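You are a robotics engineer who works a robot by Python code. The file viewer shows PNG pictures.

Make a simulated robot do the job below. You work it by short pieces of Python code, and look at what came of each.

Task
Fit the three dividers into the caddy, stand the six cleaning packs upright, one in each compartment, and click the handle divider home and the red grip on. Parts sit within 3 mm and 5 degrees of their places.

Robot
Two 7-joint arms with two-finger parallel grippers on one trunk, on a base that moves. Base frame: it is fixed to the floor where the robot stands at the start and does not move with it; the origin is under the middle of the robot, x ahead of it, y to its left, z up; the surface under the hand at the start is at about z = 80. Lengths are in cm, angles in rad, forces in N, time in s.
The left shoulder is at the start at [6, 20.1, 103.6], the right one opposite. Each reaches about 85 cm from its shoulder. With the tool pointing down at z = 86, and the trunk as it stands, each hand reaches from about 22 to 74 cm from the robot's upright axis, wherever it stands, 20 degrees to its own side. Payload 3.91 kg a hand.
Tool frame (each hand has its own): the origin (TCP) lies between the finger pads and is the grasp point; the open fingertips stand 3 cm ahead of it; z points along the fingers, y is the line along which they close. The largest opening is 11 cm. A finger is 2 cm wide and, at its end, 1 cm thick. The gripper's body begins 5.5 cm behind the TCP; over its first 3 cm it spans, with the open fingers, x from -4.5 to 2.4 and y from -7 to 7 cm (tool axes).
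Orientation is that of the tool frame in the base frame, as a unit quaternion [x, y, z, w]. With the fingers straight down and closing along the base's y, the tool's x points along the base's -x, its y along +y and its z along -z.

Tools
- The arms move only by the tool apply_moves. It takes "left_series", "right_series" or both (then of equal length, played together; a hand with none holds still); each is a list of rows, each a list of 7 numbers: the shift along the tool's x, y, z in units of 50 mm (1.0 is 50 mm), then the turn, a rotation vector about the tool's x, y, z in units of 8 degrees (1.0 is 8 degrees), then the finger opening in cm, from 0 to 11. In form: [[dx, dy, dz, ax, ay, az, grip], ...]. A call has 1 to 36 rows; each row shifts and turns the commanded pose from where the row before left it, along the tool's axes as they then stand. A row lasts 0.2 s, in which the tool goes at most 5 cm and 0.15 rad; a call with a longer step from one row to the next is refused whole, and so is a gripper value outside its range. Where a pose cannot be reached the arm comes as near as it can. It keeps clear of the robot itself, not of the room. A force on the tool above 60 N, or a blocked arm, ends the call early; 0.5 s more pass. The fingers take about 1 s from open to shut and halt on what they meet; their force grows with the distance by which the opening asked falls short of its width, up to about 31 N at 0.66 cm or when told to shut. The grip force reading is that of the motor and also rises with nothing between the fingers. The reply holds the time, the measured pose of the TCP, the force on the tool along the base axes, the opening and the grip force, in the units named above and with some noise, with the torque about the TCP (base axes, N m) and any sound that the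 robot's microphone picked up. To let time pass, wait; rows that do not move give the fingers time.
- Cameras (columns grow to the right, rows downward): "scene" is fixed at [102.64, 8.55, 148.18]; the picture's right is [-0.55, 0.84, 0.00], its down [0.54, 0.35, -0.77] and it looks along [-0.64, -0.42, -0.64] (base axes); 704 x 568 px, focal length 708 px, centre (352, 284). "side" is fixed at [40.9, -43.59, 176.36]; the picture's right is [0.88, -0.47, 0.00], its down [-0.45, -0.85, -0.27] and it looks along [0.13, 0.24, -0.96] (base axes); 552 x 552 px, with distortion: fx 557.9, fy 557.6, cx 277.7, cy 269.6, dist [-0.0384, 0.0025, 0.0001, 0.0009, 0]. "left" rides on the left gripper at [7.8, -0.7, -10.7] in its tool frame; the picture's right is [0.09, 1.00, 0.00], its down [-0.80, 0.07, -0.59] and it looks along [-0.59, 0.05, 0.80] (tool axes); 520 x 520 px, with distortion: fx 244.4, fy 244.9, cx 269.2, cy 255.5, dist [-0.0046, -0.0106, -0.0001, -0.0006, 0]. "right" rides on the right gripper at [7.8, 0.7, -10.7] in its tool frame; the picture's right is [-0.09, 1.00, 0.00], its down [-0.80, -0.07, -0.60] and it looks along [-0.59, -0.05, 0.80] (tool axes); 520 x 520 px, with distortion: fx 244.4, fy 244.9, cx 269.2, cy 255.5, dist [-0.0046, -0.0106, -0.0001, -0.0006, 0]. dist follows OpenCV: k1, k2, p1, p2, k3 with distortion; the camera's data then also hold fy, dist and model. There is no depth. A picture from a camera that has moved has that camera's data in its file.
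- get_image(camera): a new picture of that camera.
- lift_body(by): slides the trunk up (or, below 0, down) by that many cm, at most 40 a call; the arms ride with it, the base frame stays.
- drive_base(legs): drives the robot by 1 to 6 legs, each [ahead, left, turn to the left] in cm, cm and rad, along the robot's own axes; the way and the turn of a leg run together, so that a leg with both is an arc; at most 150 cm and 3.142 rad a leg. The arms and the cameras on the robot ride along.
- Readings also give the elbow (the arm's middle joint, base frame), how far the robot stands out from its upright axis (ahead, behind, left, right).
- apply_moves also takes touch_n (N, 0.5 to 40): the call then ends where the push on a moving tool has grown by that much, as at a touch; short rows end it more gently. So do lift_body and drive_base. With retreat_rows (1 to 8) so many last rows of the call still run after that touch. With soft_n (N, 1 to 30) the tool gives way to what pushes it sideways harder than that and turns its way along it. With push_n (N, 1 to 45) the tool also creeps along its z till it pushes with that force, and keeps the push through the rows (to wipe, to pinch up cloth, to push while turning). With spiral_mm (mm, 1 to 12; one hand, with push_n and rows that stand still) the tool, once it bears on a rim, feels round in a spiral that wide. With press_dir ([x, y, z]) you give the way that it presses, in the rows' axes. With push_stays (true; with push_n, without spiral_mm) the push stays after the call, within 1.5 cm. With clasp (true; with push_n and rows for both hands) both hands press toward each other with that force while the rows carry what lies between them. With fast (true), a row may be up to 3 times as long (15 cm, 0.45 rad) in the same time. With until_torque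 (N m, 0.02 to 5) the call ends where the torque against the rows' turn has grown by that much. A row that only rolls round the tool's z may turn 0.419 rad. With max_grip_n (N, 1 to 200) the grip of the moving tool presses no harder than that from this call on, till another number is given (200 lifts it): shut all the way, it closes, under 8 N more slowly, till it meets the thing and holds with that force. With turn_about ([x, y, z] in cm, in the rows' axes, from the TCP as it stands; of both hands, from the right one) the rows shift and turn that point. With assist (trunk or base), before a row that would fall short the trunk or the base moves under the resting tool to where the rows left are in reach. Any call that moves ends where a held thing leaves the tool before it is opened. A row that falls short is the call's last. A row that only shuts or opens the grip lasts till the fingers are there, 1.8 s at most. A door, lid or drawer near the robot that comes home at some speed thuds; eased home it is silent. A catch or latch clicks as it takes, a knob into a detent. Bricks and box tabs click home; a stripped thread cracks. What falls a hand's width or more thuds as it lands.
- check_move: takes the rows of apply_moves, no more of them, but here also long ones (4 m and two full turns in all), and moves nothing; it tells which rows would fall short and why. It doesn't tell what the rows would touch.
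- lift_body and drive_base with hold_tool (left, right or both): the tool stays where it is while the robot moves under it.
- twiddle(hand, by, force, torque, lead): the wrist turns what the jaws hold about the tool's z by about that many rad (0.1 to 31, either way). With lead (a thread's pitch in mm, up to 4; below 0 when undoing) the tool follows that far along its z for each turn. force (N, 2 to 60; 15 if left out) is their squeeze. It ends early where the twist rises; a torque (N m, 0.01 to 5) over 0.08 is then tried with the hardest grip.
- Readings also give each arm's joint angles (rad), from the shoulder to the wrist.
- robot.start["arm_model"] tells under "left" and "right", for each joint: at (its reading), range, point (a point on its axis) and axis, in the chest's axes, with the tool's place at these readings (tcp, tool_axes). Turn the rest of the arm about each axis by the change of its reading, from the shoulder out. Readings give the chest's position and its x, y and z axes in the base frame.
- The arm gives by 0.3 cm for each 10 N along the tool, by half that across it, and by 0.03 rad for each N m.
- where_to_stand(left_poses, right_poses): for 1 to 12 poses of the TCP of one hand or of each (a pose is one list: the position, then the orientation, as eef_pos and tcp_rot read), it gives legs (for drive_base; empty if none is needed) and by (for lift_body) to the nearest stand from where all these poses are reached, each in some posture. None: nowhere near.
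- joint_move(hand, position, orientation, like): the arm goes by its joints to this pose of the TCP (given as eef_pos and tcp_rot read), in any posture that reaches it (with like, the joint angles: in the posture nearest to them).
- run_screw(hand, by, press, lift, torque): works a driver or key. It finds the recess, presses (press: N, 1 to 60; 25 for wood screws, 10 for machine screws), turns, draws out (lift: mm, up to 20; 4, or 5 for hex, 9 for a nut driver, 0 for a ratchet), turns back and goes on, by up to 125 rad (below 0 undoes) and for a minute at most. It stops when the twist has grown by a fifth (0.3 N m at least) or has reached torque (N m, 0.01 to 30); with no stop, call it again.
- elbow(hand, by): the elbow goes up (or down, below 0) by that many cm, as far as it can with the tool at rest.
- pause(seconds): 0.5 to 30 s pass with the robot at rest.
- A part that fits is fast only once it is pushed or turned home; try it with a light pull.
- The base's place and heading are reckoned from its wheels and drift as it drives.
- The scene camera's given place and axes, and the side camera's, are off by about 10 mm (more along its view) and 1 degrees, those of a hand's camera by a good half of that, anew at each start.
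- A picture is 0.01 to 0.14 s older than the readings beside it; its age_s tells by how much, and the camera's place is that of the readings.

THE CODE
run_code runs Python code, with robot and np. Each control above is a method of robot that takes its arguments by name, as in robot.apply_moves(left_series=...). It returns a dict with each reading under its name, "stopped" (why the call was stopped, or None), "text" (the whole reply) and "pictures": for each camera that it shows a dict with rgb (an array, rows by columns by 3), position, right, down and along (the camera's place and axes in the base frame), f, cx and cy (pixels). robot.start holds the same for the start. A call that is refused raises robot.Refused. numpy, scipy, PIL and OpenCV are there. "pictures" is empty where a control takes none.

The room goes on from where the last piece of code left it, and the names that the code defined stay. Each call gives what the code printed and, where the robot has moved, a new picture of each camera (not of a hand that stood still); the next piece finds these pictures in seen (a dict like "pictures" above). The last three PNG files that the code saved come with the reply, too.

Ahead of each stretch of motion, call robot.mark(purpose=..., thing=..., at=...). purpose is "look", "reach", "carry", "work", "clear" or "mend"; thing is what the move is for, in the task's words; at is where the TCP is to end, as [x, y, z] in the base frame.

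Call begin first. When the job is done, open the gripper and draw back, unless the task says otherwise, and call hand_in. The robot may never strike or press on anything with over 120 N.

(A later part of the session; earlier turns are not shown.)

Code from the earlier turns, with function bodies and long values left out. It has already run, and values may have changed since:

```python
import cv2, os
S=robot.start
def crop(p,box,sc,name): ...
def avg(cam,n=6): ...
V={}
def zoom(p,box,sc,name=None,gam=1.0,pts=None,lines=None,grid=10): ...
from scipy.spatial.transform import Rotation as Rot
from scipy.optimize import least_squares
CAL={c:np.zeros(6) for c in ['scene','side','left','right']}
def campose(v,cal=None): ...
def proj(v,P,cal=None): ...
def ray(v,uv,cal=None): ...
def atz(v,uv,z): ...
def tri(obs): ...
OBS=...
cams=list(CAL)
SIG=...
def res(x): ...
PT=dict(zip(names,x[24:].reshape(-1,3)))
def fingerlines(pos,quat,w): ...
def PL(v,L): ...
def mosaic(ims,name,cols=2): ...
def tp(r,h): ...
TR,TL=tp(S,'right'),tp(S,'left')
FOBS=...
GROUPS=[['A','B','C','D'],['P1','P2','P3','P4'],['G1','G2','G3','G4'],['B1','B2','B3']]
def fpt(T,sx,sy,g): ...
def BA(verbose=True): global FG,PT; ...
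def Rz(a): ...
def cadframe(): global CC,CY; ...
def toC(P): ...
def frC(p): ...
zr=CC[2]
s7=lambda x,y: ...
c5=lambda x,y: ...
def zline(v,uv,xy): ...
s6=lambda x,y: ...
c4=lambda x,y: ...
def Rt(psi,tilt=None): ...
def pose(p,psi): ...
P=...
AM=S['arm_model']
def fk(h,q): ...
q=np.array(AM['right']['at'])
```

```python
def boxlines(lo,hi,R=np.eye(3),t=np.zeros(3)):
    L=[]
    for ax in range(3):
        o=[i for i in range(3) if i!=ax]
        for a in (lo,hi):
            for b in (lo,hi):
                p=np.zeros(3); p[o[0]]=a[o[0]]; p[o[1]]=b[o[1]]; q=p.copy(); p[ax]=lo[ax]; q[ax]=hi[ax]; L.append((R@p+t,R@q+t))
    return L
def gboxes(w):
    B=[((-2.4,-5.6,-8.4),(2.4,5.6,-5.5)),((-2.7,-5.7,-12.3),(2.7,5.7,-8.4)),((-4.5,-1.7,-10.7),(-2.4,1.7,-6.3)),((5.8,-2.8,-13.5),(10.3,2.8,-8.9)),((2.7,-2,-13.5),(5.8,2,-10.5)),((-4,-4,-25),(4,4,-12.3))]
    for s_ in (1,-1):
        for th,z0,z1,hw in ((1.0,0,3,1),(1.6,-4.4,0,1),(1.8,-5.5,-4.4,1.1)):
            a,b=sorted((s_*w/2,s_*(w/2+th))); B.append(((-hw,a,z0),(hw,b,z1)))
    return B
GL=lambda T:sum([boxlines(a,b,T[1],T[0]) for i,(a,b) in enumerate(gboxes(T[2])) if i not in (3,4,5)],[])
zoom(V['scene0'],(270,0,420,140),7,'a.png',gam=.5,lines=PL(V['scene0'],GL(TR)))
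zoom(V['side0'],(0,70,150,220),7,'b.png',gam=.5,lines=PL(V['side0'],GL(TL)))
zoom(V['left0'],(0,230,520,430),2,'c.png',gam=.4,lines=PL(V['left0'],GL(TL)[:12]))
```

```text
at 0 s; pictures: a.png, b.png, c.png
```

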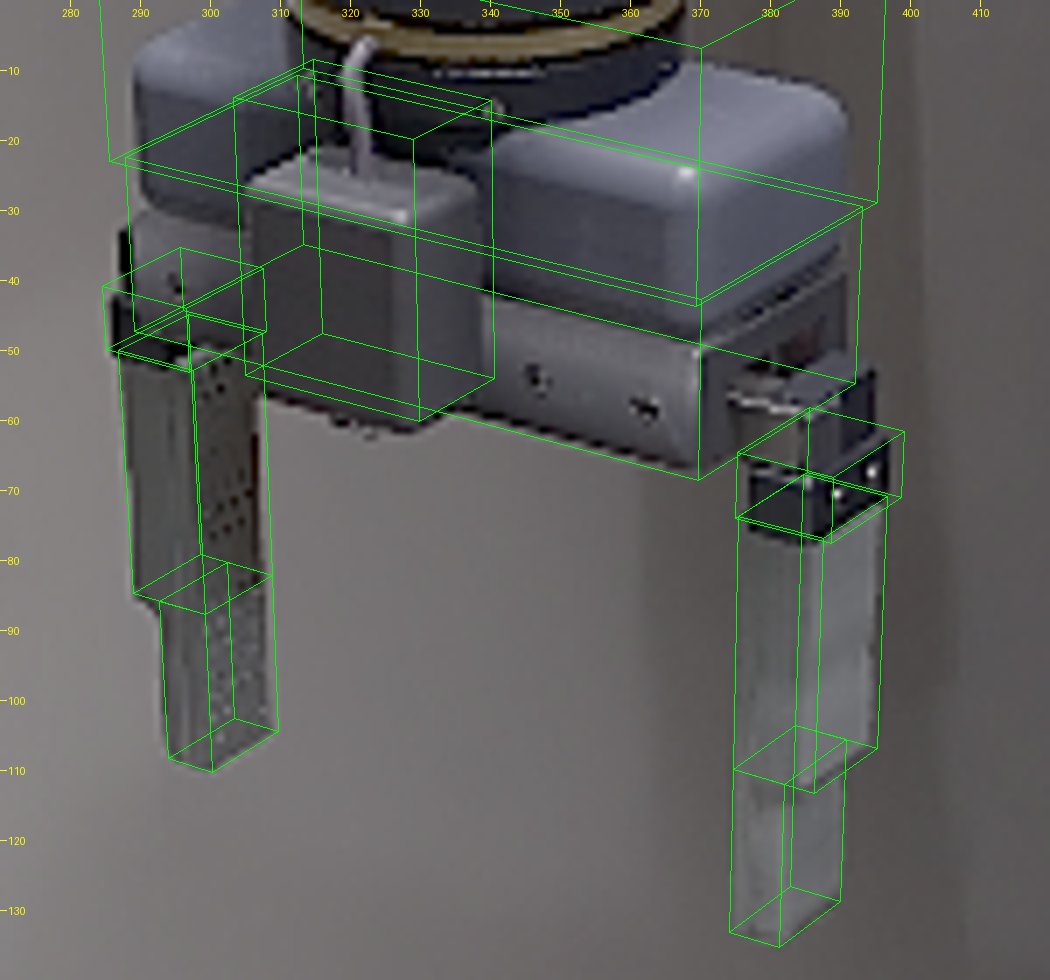

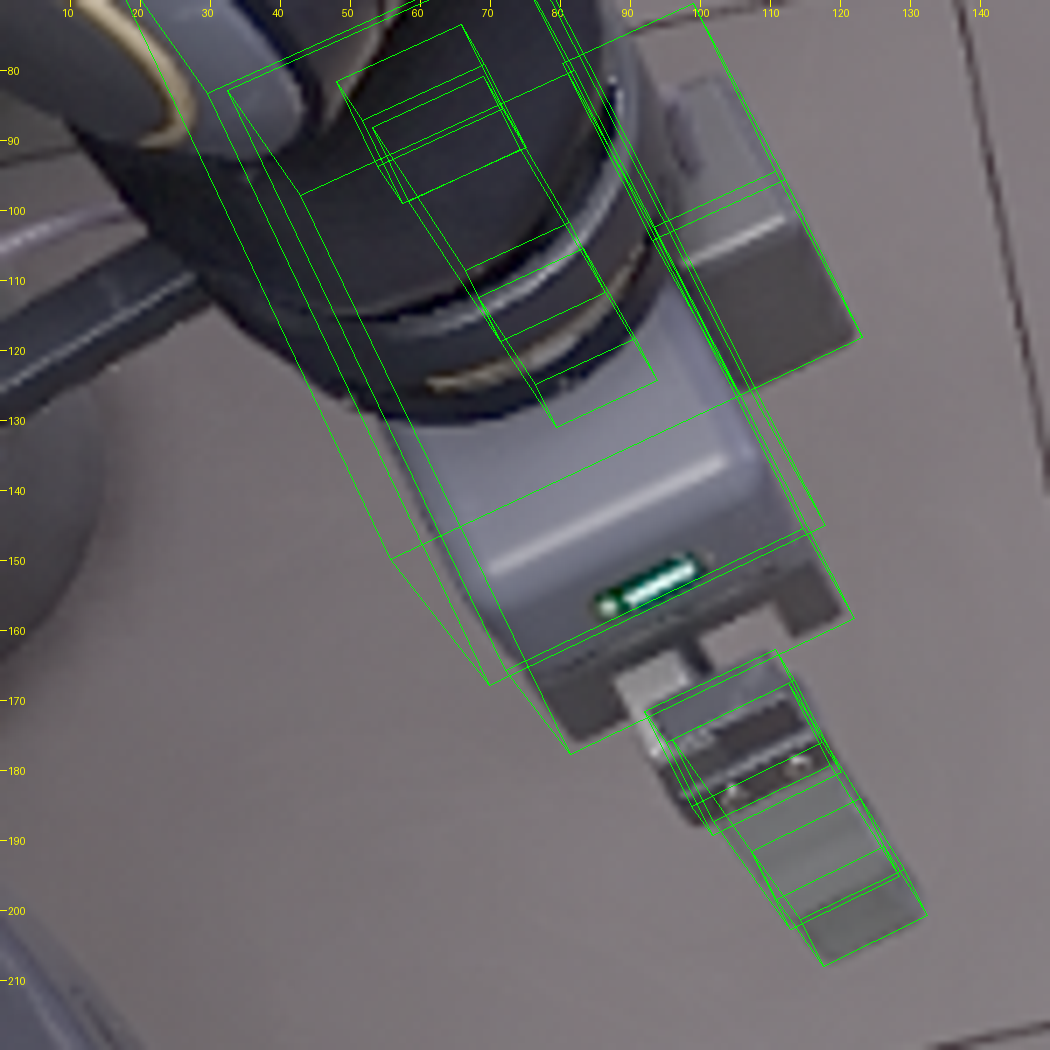

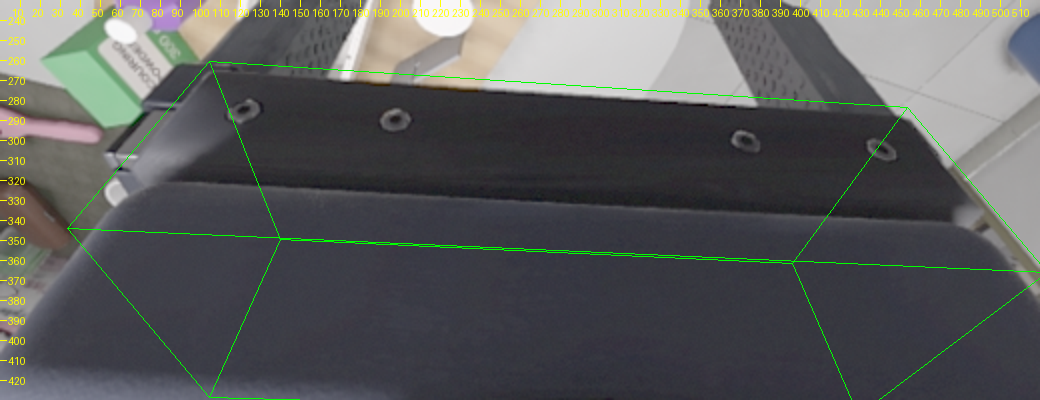

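```python
from scipy.ndimage import map_coordinates
def gboxes(w):
    B=[((-2.4,-5.6,-10.1),(2.4,5.6,-5.5)),((-4.5,-1.7,-9.6),(-2.4,1.7,-6.1)),((5.8,-2.8,-13.5),(10.3,2.8,-8.9)),((2.4,-2,-13.5),(5.8,2,-10.5)),((-3.8,-3.8,-25),(3.8,3.8,-10.1))]
    for s_ in (1,-1):
        for th,z0,z1,hw in ((1.1,0,3,1),(1.6,-4.4,0,1),(1.7,-5.5,-4.4,1.1)):
            a,b=sorted((s_*w/2,s_*(w/2+th))); B.append(((-hw,a,z0),(hw,b,z1)))
    return B
M=dict(zb=80.62,cx=CC[0],cy=CC[1],ca=np.degrees(CY),cL=11.32,cW=5.72,cz=87.37,ct=.81,g1=-5.92,g2=3.93,gh=-1.11,gw=.27,
 dL=5.23,dH=6.1,dn=-1.11,dnw=.28,dt=.2,d1x=64.34,d1y=-16.32,d1a=128.1,d2x=71.21,d2y=-31.69,d2a=54.8,
 hx=77.27,hy=-31.67,ha=-116.0,hr=0.,hL=10.85,hH=16.5,hs=7.0,htop=5.63,hw=4.2,hw0=11.6,hw1=14.4,
 rx=55.3,ry=-47.3,ra=-30,rL=4.0,rW=.95,rH=2.1)
def frame(m,o):
    if o=='c': return Rz(np.radians(m['ca'])),np.array([m['cx'],m['cy'],0])
    R=Rz(np.radians(m[o+'a']))@Rot.from_euler('xy',[m.get(o+'r',0),m.get(o+'p',0)],degrees=True).as_matrix()
    return R,np.array([m[o+'x'],m[o+'y'],m.get(o+'z',m['zb'])])
def prism(poly,t,flip=1):
    # poly (s,z) counter-clockwise; returns edges with two face normals
    E=[]; n=len(poly); poly=np.array(poly,float); N=[]
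    for i in range(n):
        d=poly[(i+1)%n]-poly[i]; d/=np.linalg.norm(d); N.append(flip*np.array([d[1],0,-d[0]]))
    for i in range(n):
        a,b=poly[i],poly[(i+1)%n]
        for s_ in (1,-1): E.append((np.array([a[0],s_*t,a[1]]),np.array([b[0],s_*t,b[1]]),N[i],np.array([0,s_,0.])))
        E.append((np.array([a[0],-t,a[1]]),np.array([a[0],t,a[1]]),N[i],N[i-1]))
    return E
def edges(m,o):
    if o in('d1','d2'):
        L,H,n,w=m['dL'],m['dH'],m['dn'],m['dnw']
        E=prism([(-L,0),(L,0),(L,H),(n+w,H),(n+w,H/2),(n-w,H/2),(n-w,H),(-L,H)],m['dt'])
    elif o=='h':
        L,H,w=m['hL'],m['dH'],m['dnw']; a,b=m['g1'],m['g2']
        E=prism([(-L,0),(a-w,0),(a-w,H/2),(a+w,H/2),(a+w,0),(b-w,0),(b-w,H/2),(b+w,H/2),(b+w,0),(L,0),(L,H),(m['hs'],H),(m['htop'],m['hH']),(-m['htop'],m['hH']),(-m['hs'],H),(-L,H)],m['dt'])
        E+=prism([(-m['hw'],m['hw0']),(m['hw'],m['hw0']),(m['hw'],m['hw1']),(-m['hw'],m['hw1'])],m['dt'],-1)
    elif o=='c':
        L,W,z,t=m['cL'],m['cW'],m['cz'],m['ct']
        E=[e for e in prism([(-L,m['zb']),(L,m['zb']),(L,z),(-L,z)],W) if max(e[0][2],e[1][2])>m['zb']+1]
        up=np.array([0,0,1.]); l,w_=L-t,W-t; g=m['gw']
        for s_ in (1,-1):
            for a,b in ((-l,m['g1']-g),(m['g1']+g,m['g2']-g),(m['g2']+g,l)): E.append((np.array([a,s_*w_,z]),np.array([b,s_*w_,z]),up,up))
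            for a,b in ((-w_,m['gh']-g),(m['gh']+g,w_)): E.append((np.array([s_*l,a,z]),np.array([s_*l,b,z]),up,up))
    else:
        L,W,H=m[o+'L'],m[o+'W'],m[o+'H']; E=prism([(-L,0),(L,0),(L,H),(-L,H)],W)
    R,t=frame(m,o)
    return [(R@a+t,R@b+t,R@n1,R@n2) for a,b,n1,n2 in E]
def vis(v,e):
    d=campose(v)[0]-(e[0]+e[1])/2; return d@e[2]>0 or d@e[3]>0
def wire(k,objs,m=None):
    v=V[k] if isinstance(k,str) else k
    return PL(v,[e[:2] for o in objs for e in edges(m or M,o) if vis(v,e)])
def findedge(v,p,n,r,thr=4):
    s=np.arange(-r-.75,r+.76,.125); t=np.array([-n[1],n[0]]); a=v['fl']; prof=0
    for o in (-1,0,1):
        q=p[None]+s[:,None]*n+o*t-.5
        prof=prof+np.stack([map_coordinates(a[...,c],[q[:,1],q[:,0]],order=1,mode='nearest') for c in range(3)],1)/3
    g=np.linalg.norm(prof[10:]-prof[:-10],axis=1); ss=s[5:-5]
    pk=[i for i in range(1,len(g)-1) if g[i]>=g[i-1] and g[i]>=g[i+1] and g[i]>max(thr,.4*g.max())]
    if not pk: return None
    i=min(pk,key=lambda i:abs(ss[i])); lo=max(0,i-6); hi=min(len(g),i+7); w=np.clip(g[lo:hi]-.7*g[i],0,None)
    return p+n*(w@ss[lo:hi])/w.sum()
def measure(m,pairs,r,mask=None):
    D=[]
    for k,o in pairs:
        v=V[k]; rows=[]
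        for i,e in enumerate(edges(m,o)):
            if not vis(v,e): continue
            a,b=proj(v,e[0]),proj(v,e[1]); l=np.linalg.norm(b-a)
            if l<2 or l>900: continue
            N=max(1,int(l/4)); n=np.array([a[1]-b[1],b[0]-a[0]])/l
            for t in (np.arange(N)+.8)/(N+.6):
                P=e[0]*(1-t)+e[1]*t; p=proj(v,P)
                if not(3<p[0]<v['rgb'].shape[1]-3 and 3<p[1]<v['rgb'].shape[0]-3): continue
                if mask and not mask(k,o,p,P): continue
                q=findedge(v,p,n,r)
                if q is not None: rows.append((i,t,*q,*n))
        if rows: D.append((k,o,np.array(rows)))
    return D
def eres(m,D,cal=None):
    out=[]; C={}
    for k,o,A in D:
        if o not in C: C[o]=np.array([e[:2] for e in edges(m,o)])
        E=C[o][A[:,0].astype(int)]; P=E[:,0]*(1-A[:,1:2])+E[:,1]*A[:,1:2]
        out.append(((proj(V[k],P,cal)-A[:,2:4])*A[:,4:6]).sum(1))
    return out
def efit(m,free,pairs,rs=(1.5,1,1),mask=None):
    m=dict(m)
    for r in rs:
        D=measure(m,pairs,r,mask); x0=np.array([m[f] for f in free])
        s=least_squares(lambda x:np.r_[np.concatenate(eres({**m,**dict(zip(free,x))},D)),(x-x0)*.3],x0,loss='cauchy',f_scale=.3)
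        m.update(zip(free,s.x))
    print({f:round(float(m[f]),3) for f in free}); print([(k,o,len(e),round(float(np.median(abs(e))),2)) for (k,o,_),e in zip(D,eres(m,D))])
    return m
M=efit(M,['cx','cy','ca','cL','cW','cz','ct'],[(k,'c') for k in ('side0','scene0','right0','left0')])
M=efit(M,['d1x','d1y','d1a','d2x','d2y','d2a','dL','dH','dn','dnw','dt','zb'],[(k,o) for k in ('side0','scene0') for o in('d1','d2')])
M['hr']=-1.0
M=efit(M,['hx','hy','ha','hr','hL','hH','hs','htop','hw','hw0','hw1'],[(k,'h') for k in ('side0','scene0')])
a,b=atz(V['side0'],(331.5,389.8),82.7),atz(V['side0'],(379.8,390.7),82.7); print(a,b)
M.update(rx=(a+b)[0]/2,ry=(a+b)[1]/2,ra=np.degrees(np.arctan2(*(b-a)[1::-1])))
M=efit(M,['rx','ry','ra','rL','rW','rH'],[(k,'r') for k in ('side0','scene0','right0')])
O=['c','d1','d2','h','r']
zoom(V['side0'],(230,180,465,405),5,'a.png',gam=.6,lines=wire('side0',O))
zoom(V['scene0'],(100,290,430,568),4,'b.png',gam=.6,lines=wire('scene0',O))
```

```text
{'cx': 56.35, 'cy': -26.771, 'ca': -19.614, 'cL': 11.336, 'cW': 5.712, 'cz': 87.365, 'ct': 0.792}
[('side0', 'c', 185, 0.11), ('scene0', 'c', 257, 0.09), ('right0', 'c', 146, 0.28), ('left0', 'c', 107, 0.12)]
{'d1x': 64.359, 'd1y': -16.29, 'd1a': 128.184, 'd2x': 71.202, 'd2y': -31.7, 'd2a': 54.84, 'dL': 5.266, 'dH': 5.801, 'dn': -1.107, 'dnw': 0.267, 'dt': 0.193, 'zb': 80.946}
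[('side0', 'd1', 58, 0.07), ('side0', 'd2', 57, 0.12), ('scene0', 'd1', 99, 0.11), ('scene0', 'd2', 87, 0.16)]
{'hx': 77.129, 'hy': -31.578, 'ha': -115.964, 'hr': -1.713, 'hL': 10.883, 'hH': 16.096, 'hs': 6.824, 'htop': 5.61, 'hw': 4.193, 'hw0': 11.493, 'hw1': 13.835}
[('side0', 'h', 156, 0.15), ('scene0', 'h', 222, 0.17)]
[ 51.801 -43.539  82.7  ] [ 58.717 -47.49   82.7  ]
{'rx': 55.222, 'ry': -45.544, 'ra': -29.434, 'rL': 3.97, 'rW': 0.868, 'rH': 2.044}
[('side0', 'r', 42, 0.32), ('scene0', 'r', 43, 0.07), ('right0', 'r', 31, 0.26)]
at 0 s; pictures: a.png, b.png
```

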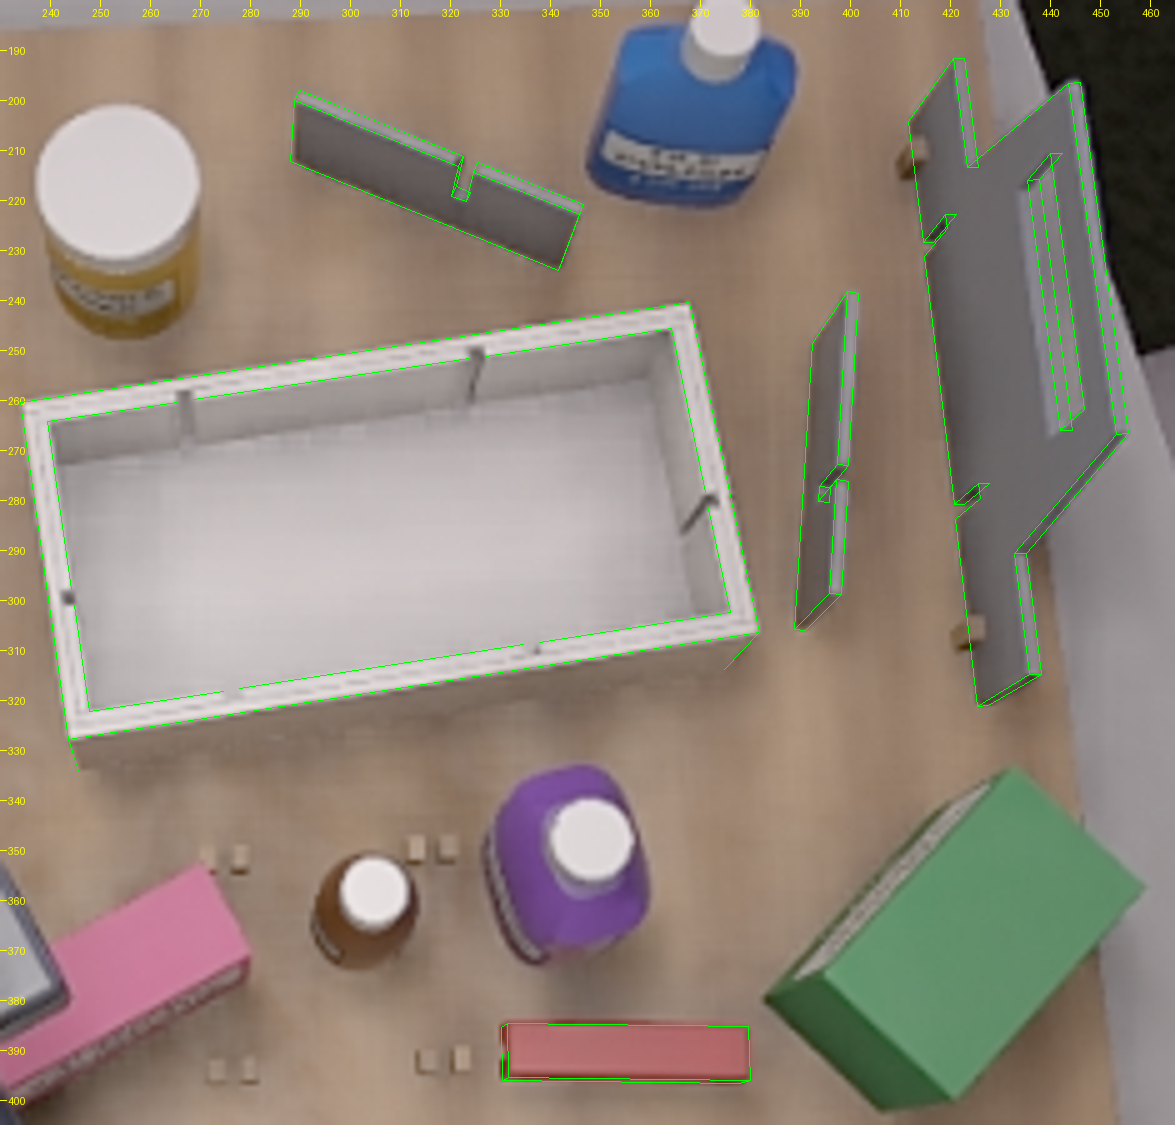

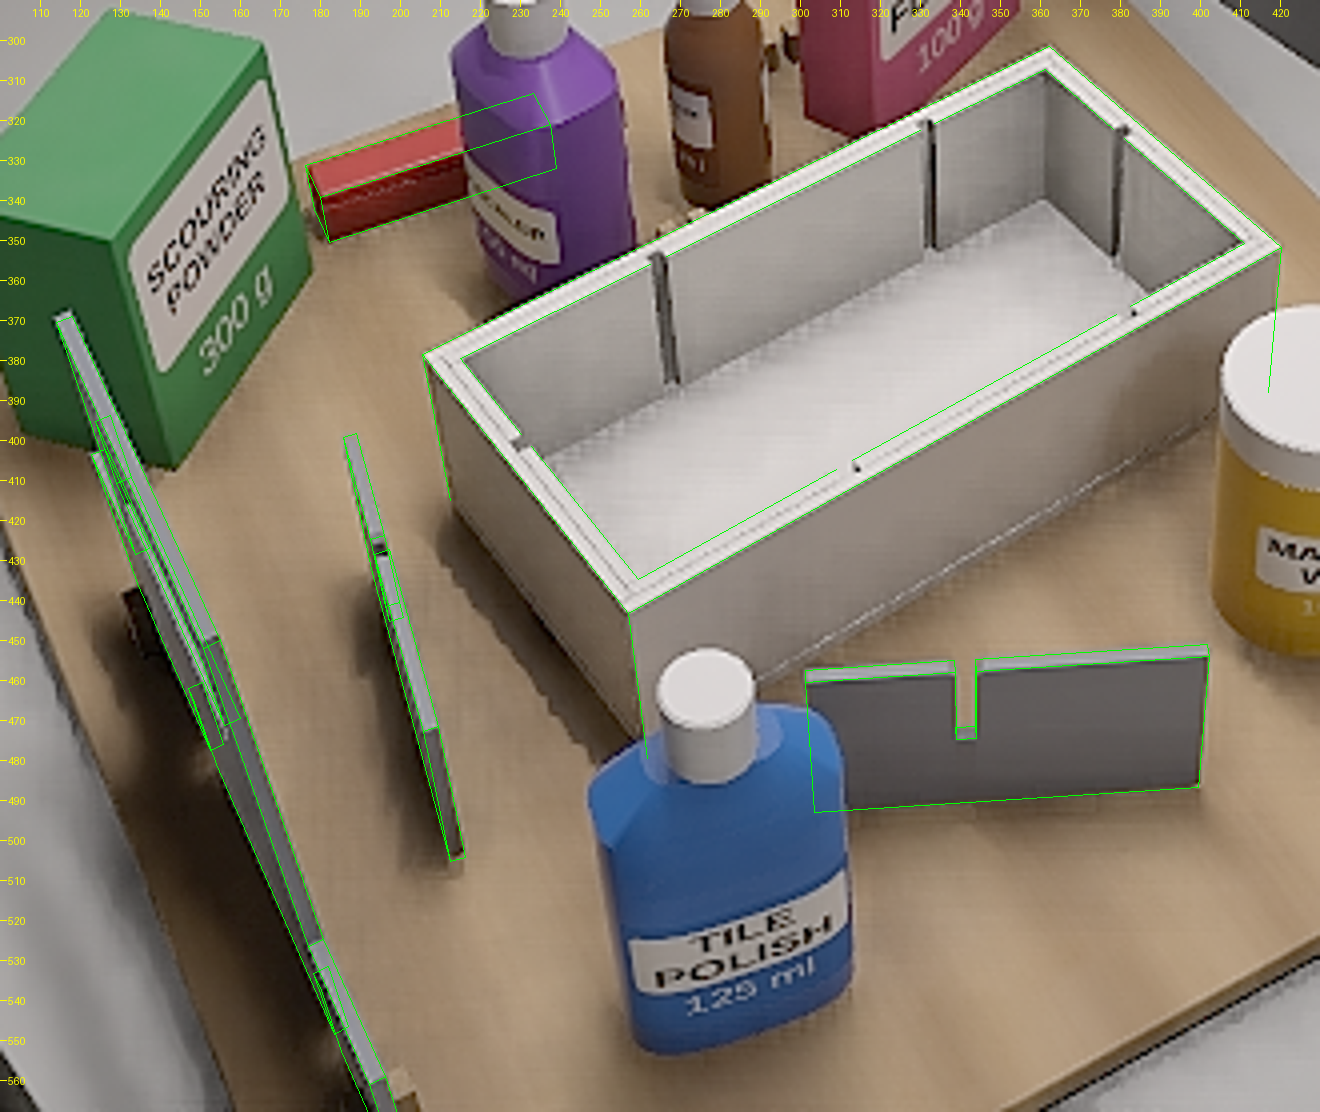

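```python
def show(r,h='right'):
    global LAST
    LAST=r
    R=Rot.from_quat(r[h+'_tcp_rot']).as_matrix(); psi=np.degrees(np.arctan2(-R[0,1],R[1,1]))
    print('t',r['clock'],'pos',r[h+'_eef_pos'],'psi %.2f'%psi,'z',R[:,2],'F',r[h+'_ft_force'],'T',r[h+'_torque'],'w',r[h+'_grip_width'],r[h+'_gripper_force'],'q',r[h+'_joint angles'],'stop',r['stopped'])
    for l in r['text'].split('\n'):
        if not l.startswith(('left_','right_eef','right_tcp','right_ft','right_torque','right_grip','right_joint','right_elbow','clock','trunk','robot x','stands','chest')): print('  |',l)
robot.mark(purpose='reach',thing='first cross divider',at=[64.4,-16.3,86.5])
r=robot.lift_body(by=8); show(r)
r=robot.drive_base(legs=[[4.7,-2.7,0.52]]); print(r['text']); LAST=r
```

```text
t 1.5 pos [35.82, -36.91, 118.63] psi -0.00 z [-0.002  0.002 -1.   ] F [0.0, 0.5, -0.6] T [0.0, 0.0, 0.01] w 11.0 0.1 q [0.236, -0.023, 0.03, 1.662, -0.344, 1.44, -0.171] stop None
clock: 3.5
left_eef_pos: [40.55, 11.33, 123.69]
left_tcp_rot: [-0.248, 0.969, 0.001, -0.001]
left_ft_force: [-0.7, 0.4, -0.5]
left_torque: [0.03, -0.01, -0.01]
left_grip_width: 10.99
left_gripper_force: 0.1
left_joint angles: [-0.848, 0.524, 0.007, 1.286, -0.23, 1.6, 0.88]
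left_elbow: [11.32, 22.99, 143.34]
right_eef_pos: [54.33, -16.58, 118.68]
right_tcp_rot: [-0.249, 0.969, 0.001, -0.001]
right_ft_force: [-0.4, -0.5, -0.3]
right_torque: [0.04, 0.0, 0.01]
right_grip_width: 11.0
right_gripper_force: 0.1
right_joint angles: [0.234, -0.024, 0.03, 1.662, -0.344, 1.44, -0.171]
right_elbow: [25.15, -26.52, 143.32]
trunk travel left (down, up): [-55.9, 3.1]
robot x, y, heading: [5.45, -1.92, 0.502]
stands out: [42.4, 28.7, 29.8, 43.9]
chest position: [5.34, -1.56, 111.53]
chest axes: [[0.8767, 0.481, -0.0008], [-0.481, 0.8767, 0.001], [0.0012, -0.0005, 1.0]]
at 3 s; pictures: scene, right, left, side
```

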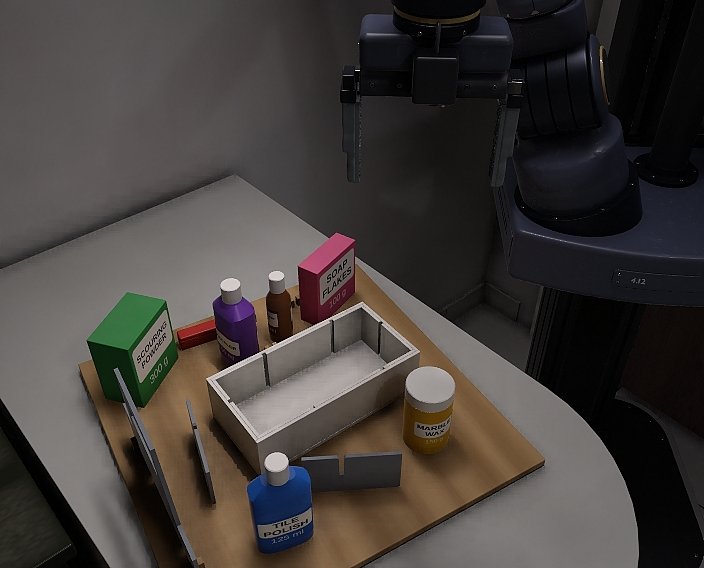

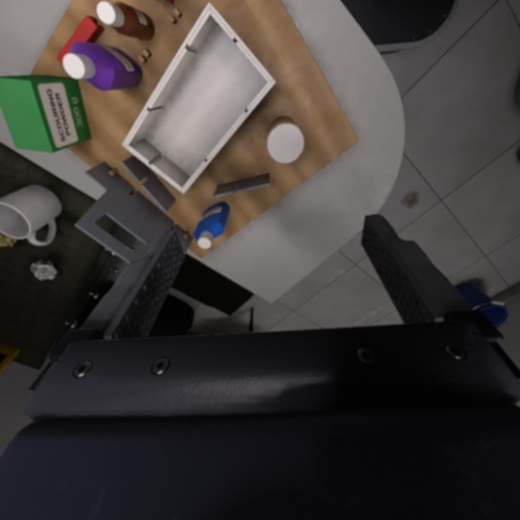

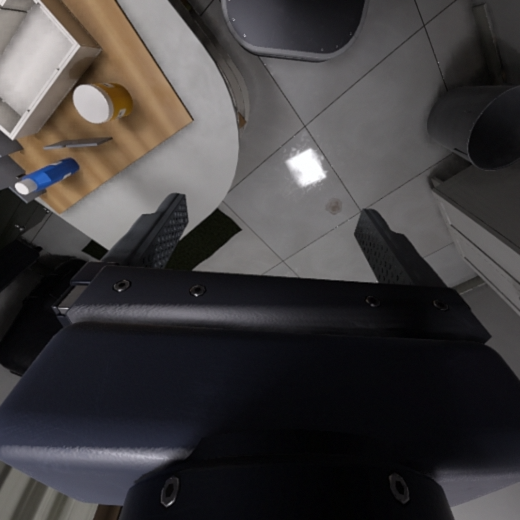

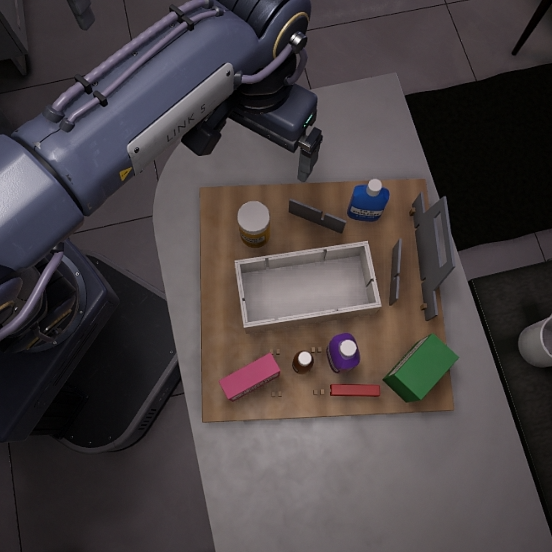

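```python
def avg(cam,n=6,verbose=False):
    acc=0; ps=[]
    for i in range(n):
        p=robot.get_image(camera=cam)['pictures'][cam]
        acc=acc+p['rgb'].astype(float); ps.append([p[k] for k in('position','right','down','along')])
    p=dict(p); ps=np.array(ps)
    if verbose: print(ps.std(0).ravel()*1000)
    for k,a in zip(('position','right','down','along'),ps.mean(0)): p[k]=a
    p['fl']=acc/n; p['rgb']=np.clip(acc/n+.5,0,255).astype(np.uint8); p['cam']=cam
    return p
for c in cams: V[c+'1']=avg(c,verbose=(c=='right'))
for rr,v in ((S,S['pictures']['right']),(S,V['right0']),(LAST,V['right1']),(LAST,seen['right'])):
    T=tp(rr,'right'); Rc=np.array([v['right'],v['down'],v['along']]).T
    print(T[1].T@(v['position']-T[0]),np.degrees(Rot.from_matrix(T[1].T@Rc).as_rotvec()))
TR1=tp(LAST,'right')
fp=lambda T:np.array([fpt(T,a,b,FG) for a in(1,-1) for b in (1,-1)])
zoom(V['right1'],(0,0,370,280),3,'a.png',gam=.6,lines=wire('right1',O),pts=proj(V['right1'],np.array(list(PT.values()))),grid=20)
mosaic([zoom(V['scene1'],(330,145,380,195),10,gam=.5,pts=proj(V['scene1'],fp(TR1))),zoom(V['scene1'],(475,145,525,195),10,gam=.5,pts=proj(V['scene1'],fp(TR1))),zoom(V['side1'],(280,140,330,190),10,gam=.5,pts=proj(V['side1'],fp(TR1)))],'b.png')
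zoom(V['left1'],(0,0,250,230),4,'c.png',gam=.6,lines=wire('left1',['c','d1']),pts=proj(V['left1'],np.array(list(PT.values()))),grid=20)
```

```text
[0. 0. 0. 0. 0. 0. 0. 0. 0. 0. 0. 0.]
[  8.021   0.731 -10.713] [-27.654 -30.251  91.48 ]
[  8.021   0.731 -10.713] [-27.654 -30.251  91.48 ]
[  7.873   0.868 -10.707] [-27.513 -30.159  91.564]
[  7.873   0.868 -10.707] [-27.513 -30.159  91.564]
at 3 s; pictures: a.png, b.png, c.png
```

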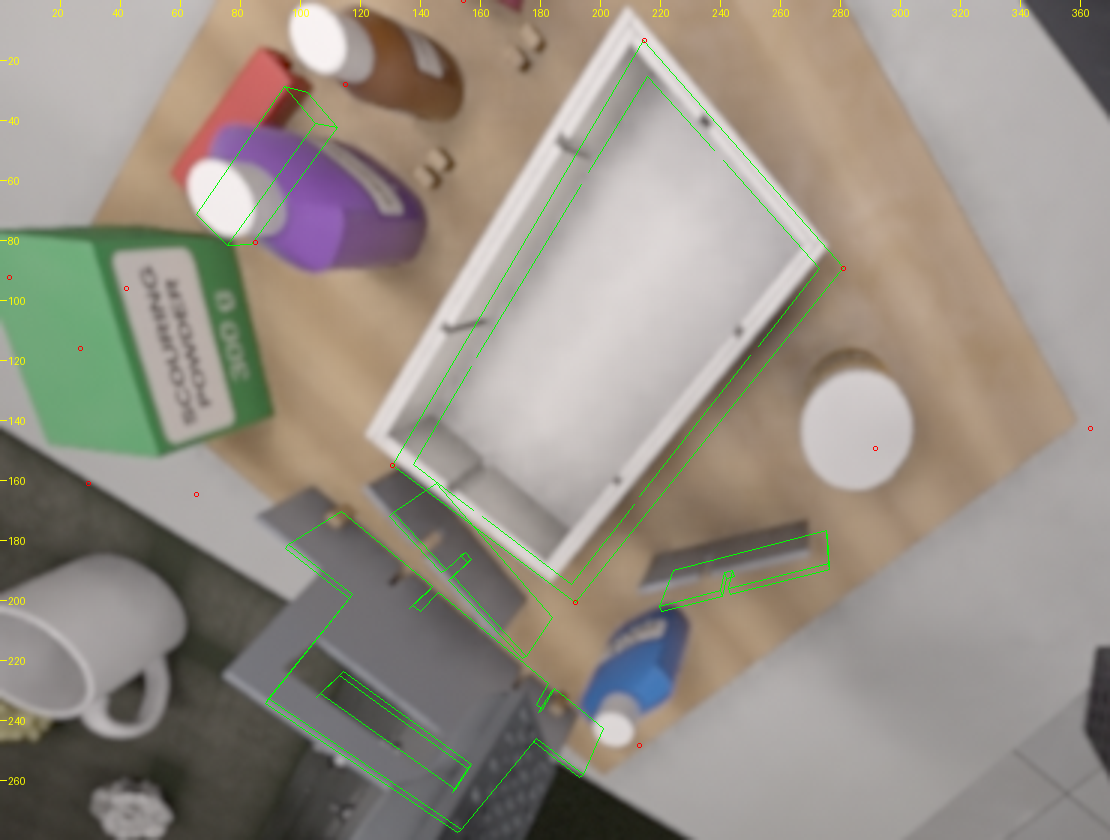

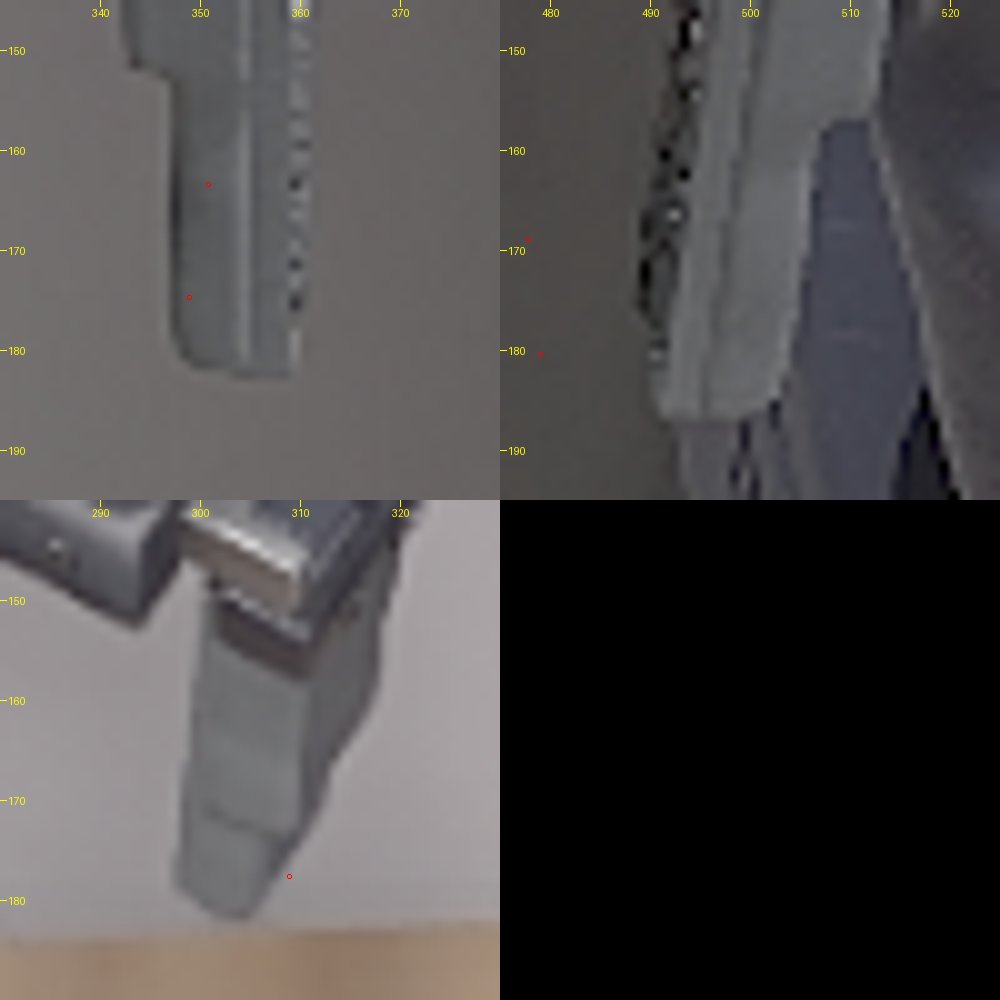

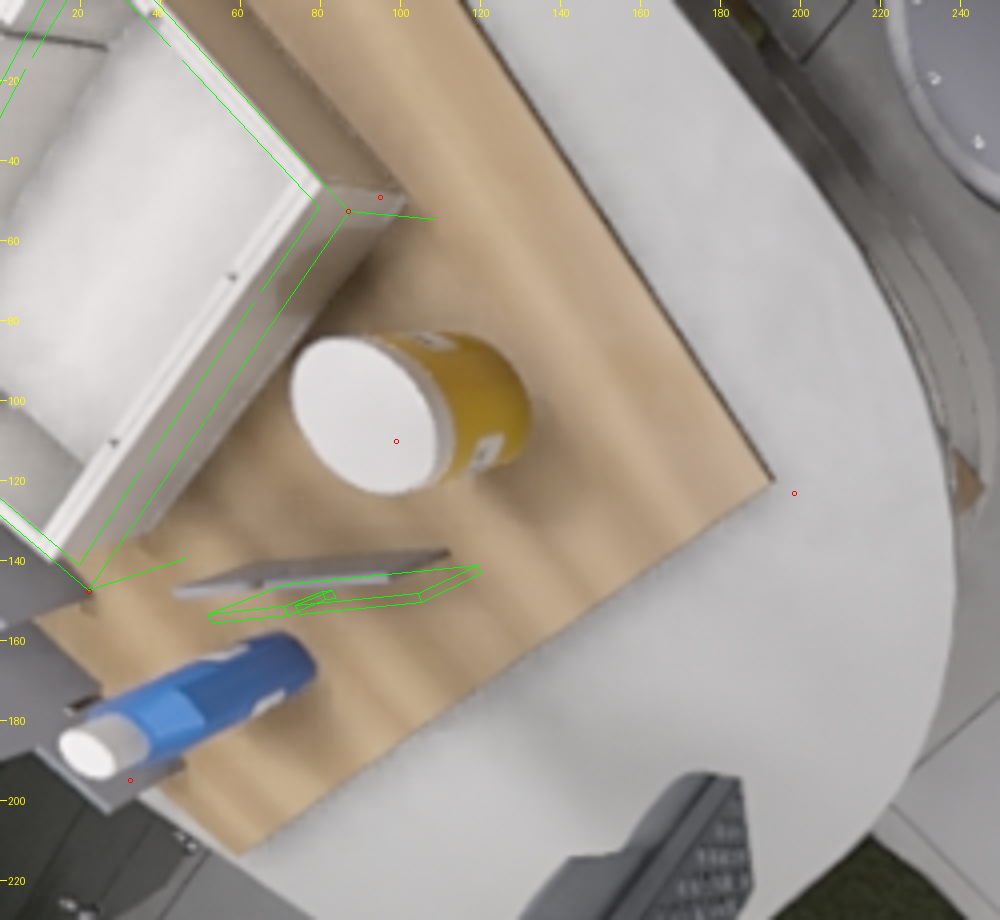

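```python
print(V['scene1']['position'],V['side1']['position'])
def mount(h):
    s_=1 if h=='right' else -1; a=np.radians(5.06)*s_; c=.8045; sn=np.sqrt(1-c*c)
    return Rz(a)@np.array([7.85,0,-10.7]), Rz(a)@np.array([[0,1,0],[-c,0,-sn],[-sn,0,c]]).T
def toolpose(v,w=11):
    R=np.array([v['right'],v['down'],v['along']]).T; U,_,Wt=np.linalg.svd(R); R=U@Wt
    pm,Rm=mount(v['cam']); Rt_=R@Rm.T
    return (v['position']-Rt_@pm,Rt_,w)
CAL['drift']=np.zeros(3)
def dr(p,R,cal):
    d=(cal or CAL)['drift']; c,s_=np.cos(d[2]),np.sin(d[2]); Q=np.array([[c,-s_,0],[s_,c,0],[0,0,1]]); return Q@p+[d[0],d[1],0],Q@R
def campose(v,cal=None):
    d=(cal or CAL)[v['cam']]
    if '_R' not in v:
        R=np.array([v['right'],v['down'],v['along']]).T; U,_,Wt=np.linalg.svd(R); v['_R']=U@Wt
    p,R=v['position'],v['_R']
    if v.get('old') or v['cam'] in('scene','side'): p,R=dr(p,R,cal)
    return p+R@d[:3], R@cv2.Rodrigues(np.array(d[3:],float))[0]
V['left0']['old']=V['right0']['old']=True
T0r,T0l,T1r=toolpose(V['right0'])+(True,),toolpose(V['left0'])+(True,),toolpose(V['right1'])
for rr,h,k in ((S,'right','right0'),(S,'left','left0'),(LAST,'right','right1'),(LAST,'left','left1')):
    a,b=tp(rr,h),toolpose(V[k]); print(a[0]-b[0],np.degrees(Rot.from_matrix(b[1].T@a[1]).as_rotvec()))
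FOBS=[(k,T0r if T is TR else T0l,a,b,uv) for k,T,a,b,uv in FOBS]
FOBS+=[('scene1',T1r,-1,-1,(359.3,183)),('scene1',T1r,-1,1,(490.8,187))]
def fpt(T,sx,sy,g,cal=None):
    p,R=T[:2]
    if len(T)>3: p,R=dr(p,R,cal)
    return p+R@np.array([sx*(1+g[0]),sy*(T[2]/2+g[1]),3+g[2]])
for n,q in dict(A=(628,5),B=(829,249),C=(551,583),D=(364,435),brown=(318,41),purple=(220,199),jar=(856.5,430),blue=(613,730),G1=(90,237),G4=(159,457),G3=(48,443),B1=(1078,417)).items(): OBS[n]['right1']=(q[0]/3,q[1]/3)
for n,q in dict(B=(323,187),C=(51,561),jar=(364,416),blue=(87,754),B1=(773,485)).items(): OBS[n]['left1']=(q[0]/4,q[1]/4)
def BA(verbose=True):
    global PT,FG
    names=list(OBS)
    def res(x):
        cal={c:x[6*i:6*i+6] for i,c in enumerate(cams)}; g=x[24:27]; cal['drift']=x[27:30]; P=dict(zip(names,x[30:].reshape(-1,3))); o=[]
        for k in V:
            ns=[n for n in names if k in OBS[n]]
            if ns: o+=list(((proj(V[k],np.array([P[n] for n in ns]),cal)-np.array([OBS[n][k] for n in ns]))/.35).ravel())
        for k,T,sx,sy,uv in FOBS: o+=list((proj(V[k],fpt(T,sx,sy,g,cal),cal)-uv)/.5)
        for c in cams: o+=list(cal[c]/SIG[c])
        o+=list(g/.15)
        for gr in GROUPS:
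            z=np.array([P[n][2] for n in gr]); o+=list((z-z.mean())/.03)
        return np.array(o)
    x0=np.r_[np.concatenate([CAL[c] for c in cams]),FG,CAL['drift'],np.concatenate([PT[n] if n in PT else tri(OBS[n]) for n in names])]
    x0=least_squares(res,x0).x
    s=least_squares(res,x0,loss='soft_l1',f_scale=2); x=s.x
    sd=np.sqrt(np.diag(np.linalg.inv(s.jac.T@s.jac)))
    for i,c in enumerate(cams): CAL[c]=x[6*i:6*i+6]; print(c,CAL[c])
    FG=x[24:27]; CAL['drift']=x[27:30]; print('g',FG,'drift',x[27:30])
    PT=dict(zip(names,x[30:].reshape(-1,3)))
    print('sd',sd[30:33])
    if verbose:
        for n in names: print(n,PT[n],np.round([np.linalg.norm(proj(V[k],PT[n])-uv) for k,uv in OBS[n].items()],1))
        for k,T,sx,sy,uv in FOBS: print(k,np.round(proj(V[k],fpt(T,sx,sy,FG))-uv,1),end='; ')
PT0=dict(PT); BA()
def shiftM(PT0):
    A=np.array([PT0[n] for n in PT0]); B=np.array([PT[n] for n in PT0])
    X=np.linalg.lstsq(np.c_[A,np.ones(len(A))],B,rcond=None)[0]; da=np.degrees(np.arctan2(X[0,1]-X[1,0],X[0,0]+X[1,1]))
    for o in O:
        p=np.array([M[o+'x'],M[o+'y'],86,1])@X; M[o+'x'],M[o+'y']=p[:2]; M[o+'a']+=da
    dz=(B-A)[:,2].mean(); M['cz']+=dz; M['zb']+=dz
shiftM(PT0); print()
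M=efit(M,['cx','cy','ca','cL','cW','cz','ct'],[(k,'c') for k in ('side0','scene0','right0','left0','right1','left1')])
M=efit(M,['d1x','d1y','d1a','d2x','d2y','d2a','dL','dH','dn','dnw','dt','zb'],[(k,o) for k in ('side0','scene0','right1') for o in('d1','d2')])
M['hw0']=9.7
M=efit(M,['hx','hy','ha','hr','hL','hH','hs','htop','hw','hw0','hw1'],[(k,'h') for k in ('side0','scene0','right1')])
zoom(V['right1'],(50,0,300,280),4,'a.png',gam=.6,lines=wire('right1',O),grid=20)
```

```text
[102.64   8.55 148.18] [ 40.9  -43.59 176.36]
[ 0.177 -0.032 -0.031] [-0.037  0.132  0.001]
[0.014 0.054 0.001] [ 0.121 -0.018  0.01 ]
[ 0.128 -0.112 -0.005] [-0.042 -0.02  -0.061]
[-0.073 -0.065 -0.013] [-0.096  0.104  0.022]
scene [ 0.309  0.02   0.703  0.006 -0.003 -0.005]
side [-0.264  0.188  0.227 -0.006  0.011  0.008]
left [-0.311  0.712 -0.297 -0.006 -0.001  0.003]
right [ 0.013 -0.685  0.817  0.003 -0.004  0.003]
g [-0.029  0.095 -0.036] drift [ 0.115  0.43  -0.029]
sd [0.061 0.055 0.152]
A [ 42.918 -29.164  87.477] [0.4 0.2 0.3 0.4 0.1]
B [ 47.15  -18.553  87.501] [0.2 0.4 0.4 0.3 0.5 0.5]
C [ 68.138 -26.795  87.521] [0.4 0.3 0.4 0.2 0.2]
D [ 63.966 -37.441  87.507] [0.1 0.2 0.3 0. ]
brown [ 48.505 -38.525  91.537] [0.2 0.3 0.2 1.  0.7]
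purple [ 54.635 -40.67   93.515] [0.4 0.1 0.1 0.5 0.5]
jar [ 53.266 -14.336  89.968] [0.2 0.3 0.4 0.4 0.5]
blue [ 72.312 -20.697  93.6  ] [0.2 0.1 0.2 0.2]
P1 [ 44.469 -35.055  90.534] [0.2 0.1 0.5 0.2]
P2 [ 44.386 -38.228  90.518] [0.4 0.3 0.6 0.2]
P3 [ 35.525 -34.831  90.508] [0.1 0.2 0.4]
P4 [ 35.451 -37.922  90.532] [0.5 0.2 0.4]
G1 [ 58.903 -47.562  90.989] [0.7 0.2 0.6 0.2 1.5]
G2 [ 60.272 -52.621  90.988] [0.1 0.5 0.3 0.5]
G3 [ 68.898 -50.362  90.99 ] [0.2 0.1 0.1]
G4 [ 67.525 -45.218  90.976] [0.2 0.2 0.2]
B1 [49.028 -1.182 80.744] [0.5 0.4 0.4 0.7 1.8 0.8]
B2 [ 29.511 -38.295  80.773] [0.5 0.4]
B3 [ 66.638 -57.859  80.787] [0.3 0.4 0.8]
right0 [-0.1  0.3]; right0 [0.2 1.1]; right0 [ 0.1 -0.2]; right0 [-0.2 -0.7]; left0 [ 0.3 -0.1]; left0 [ 0.2 -0. ]; left0 [-0.3 -0.3]; left0 [-0.5  0. ]; scene0 [ 0.1 -0.7]; scene0 [-0.  -0.7]; scene0 [ 0.2 -0.5]; scene0 [-0. -0.]; scene0 [-1.1  0.6]; scene0 [0.4 1.3]; scene1 [ 0.  -0.1]; scene1 [ 0.4 -0.4]; 
{'cx': 55.536, 'cy': -28.002, 'ca': -21.439, 'cL': 11.303, 'cW': 5.702, 'cz': 87.493, 'ct': 0.796}
[('side0', 'c', 185, 0.11), ('scene0', 'c', 258, 0.1), ('right0', 'c', 145, 0.26), ('left0', 'c', 108, 0.2), ('right1', 'c', 223, 0.14), ('left1', 'c', 97, 0.15)]
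{'d1x': 63.844, 'd1y': -17.795, 'd1a': 126.356, 'd2x': 70.197, 'd2y': -33.371, 'd2a': 53.091, 'dL': 5.237, 'dH': 5.786, 'dn': -1.111, 'dnw': 0.269, 'dt': 0.198, 'zb': 81.127}
[('side0', 'd1', 58, 0.11), ('side0', 'd2', 58, 0.15), ('scene0', 'd1', 100, 0.12), ('scene0', 'd2', 87, 0.14), ('right1', 'd1', 54, 0.29), ('right1', 'd2', 51, 0.33)]
{'hx': 76.102, 'hy': -33.452, 'ha': -117.732, 'hr': -1.55, 'hL': 10.836, 'hH': 16.137, 'hs': 6.772, 'htop': 5.627, 'hw': 4.147, 'hw0': 9.924, 'hw1': 13.911}
[('side0', 'h', 150, 0.13), ('scene0', 'h', 235, 0.13), ('right1', 'h', 140, 0.15)]
at 3 s; pictures: a.png
```

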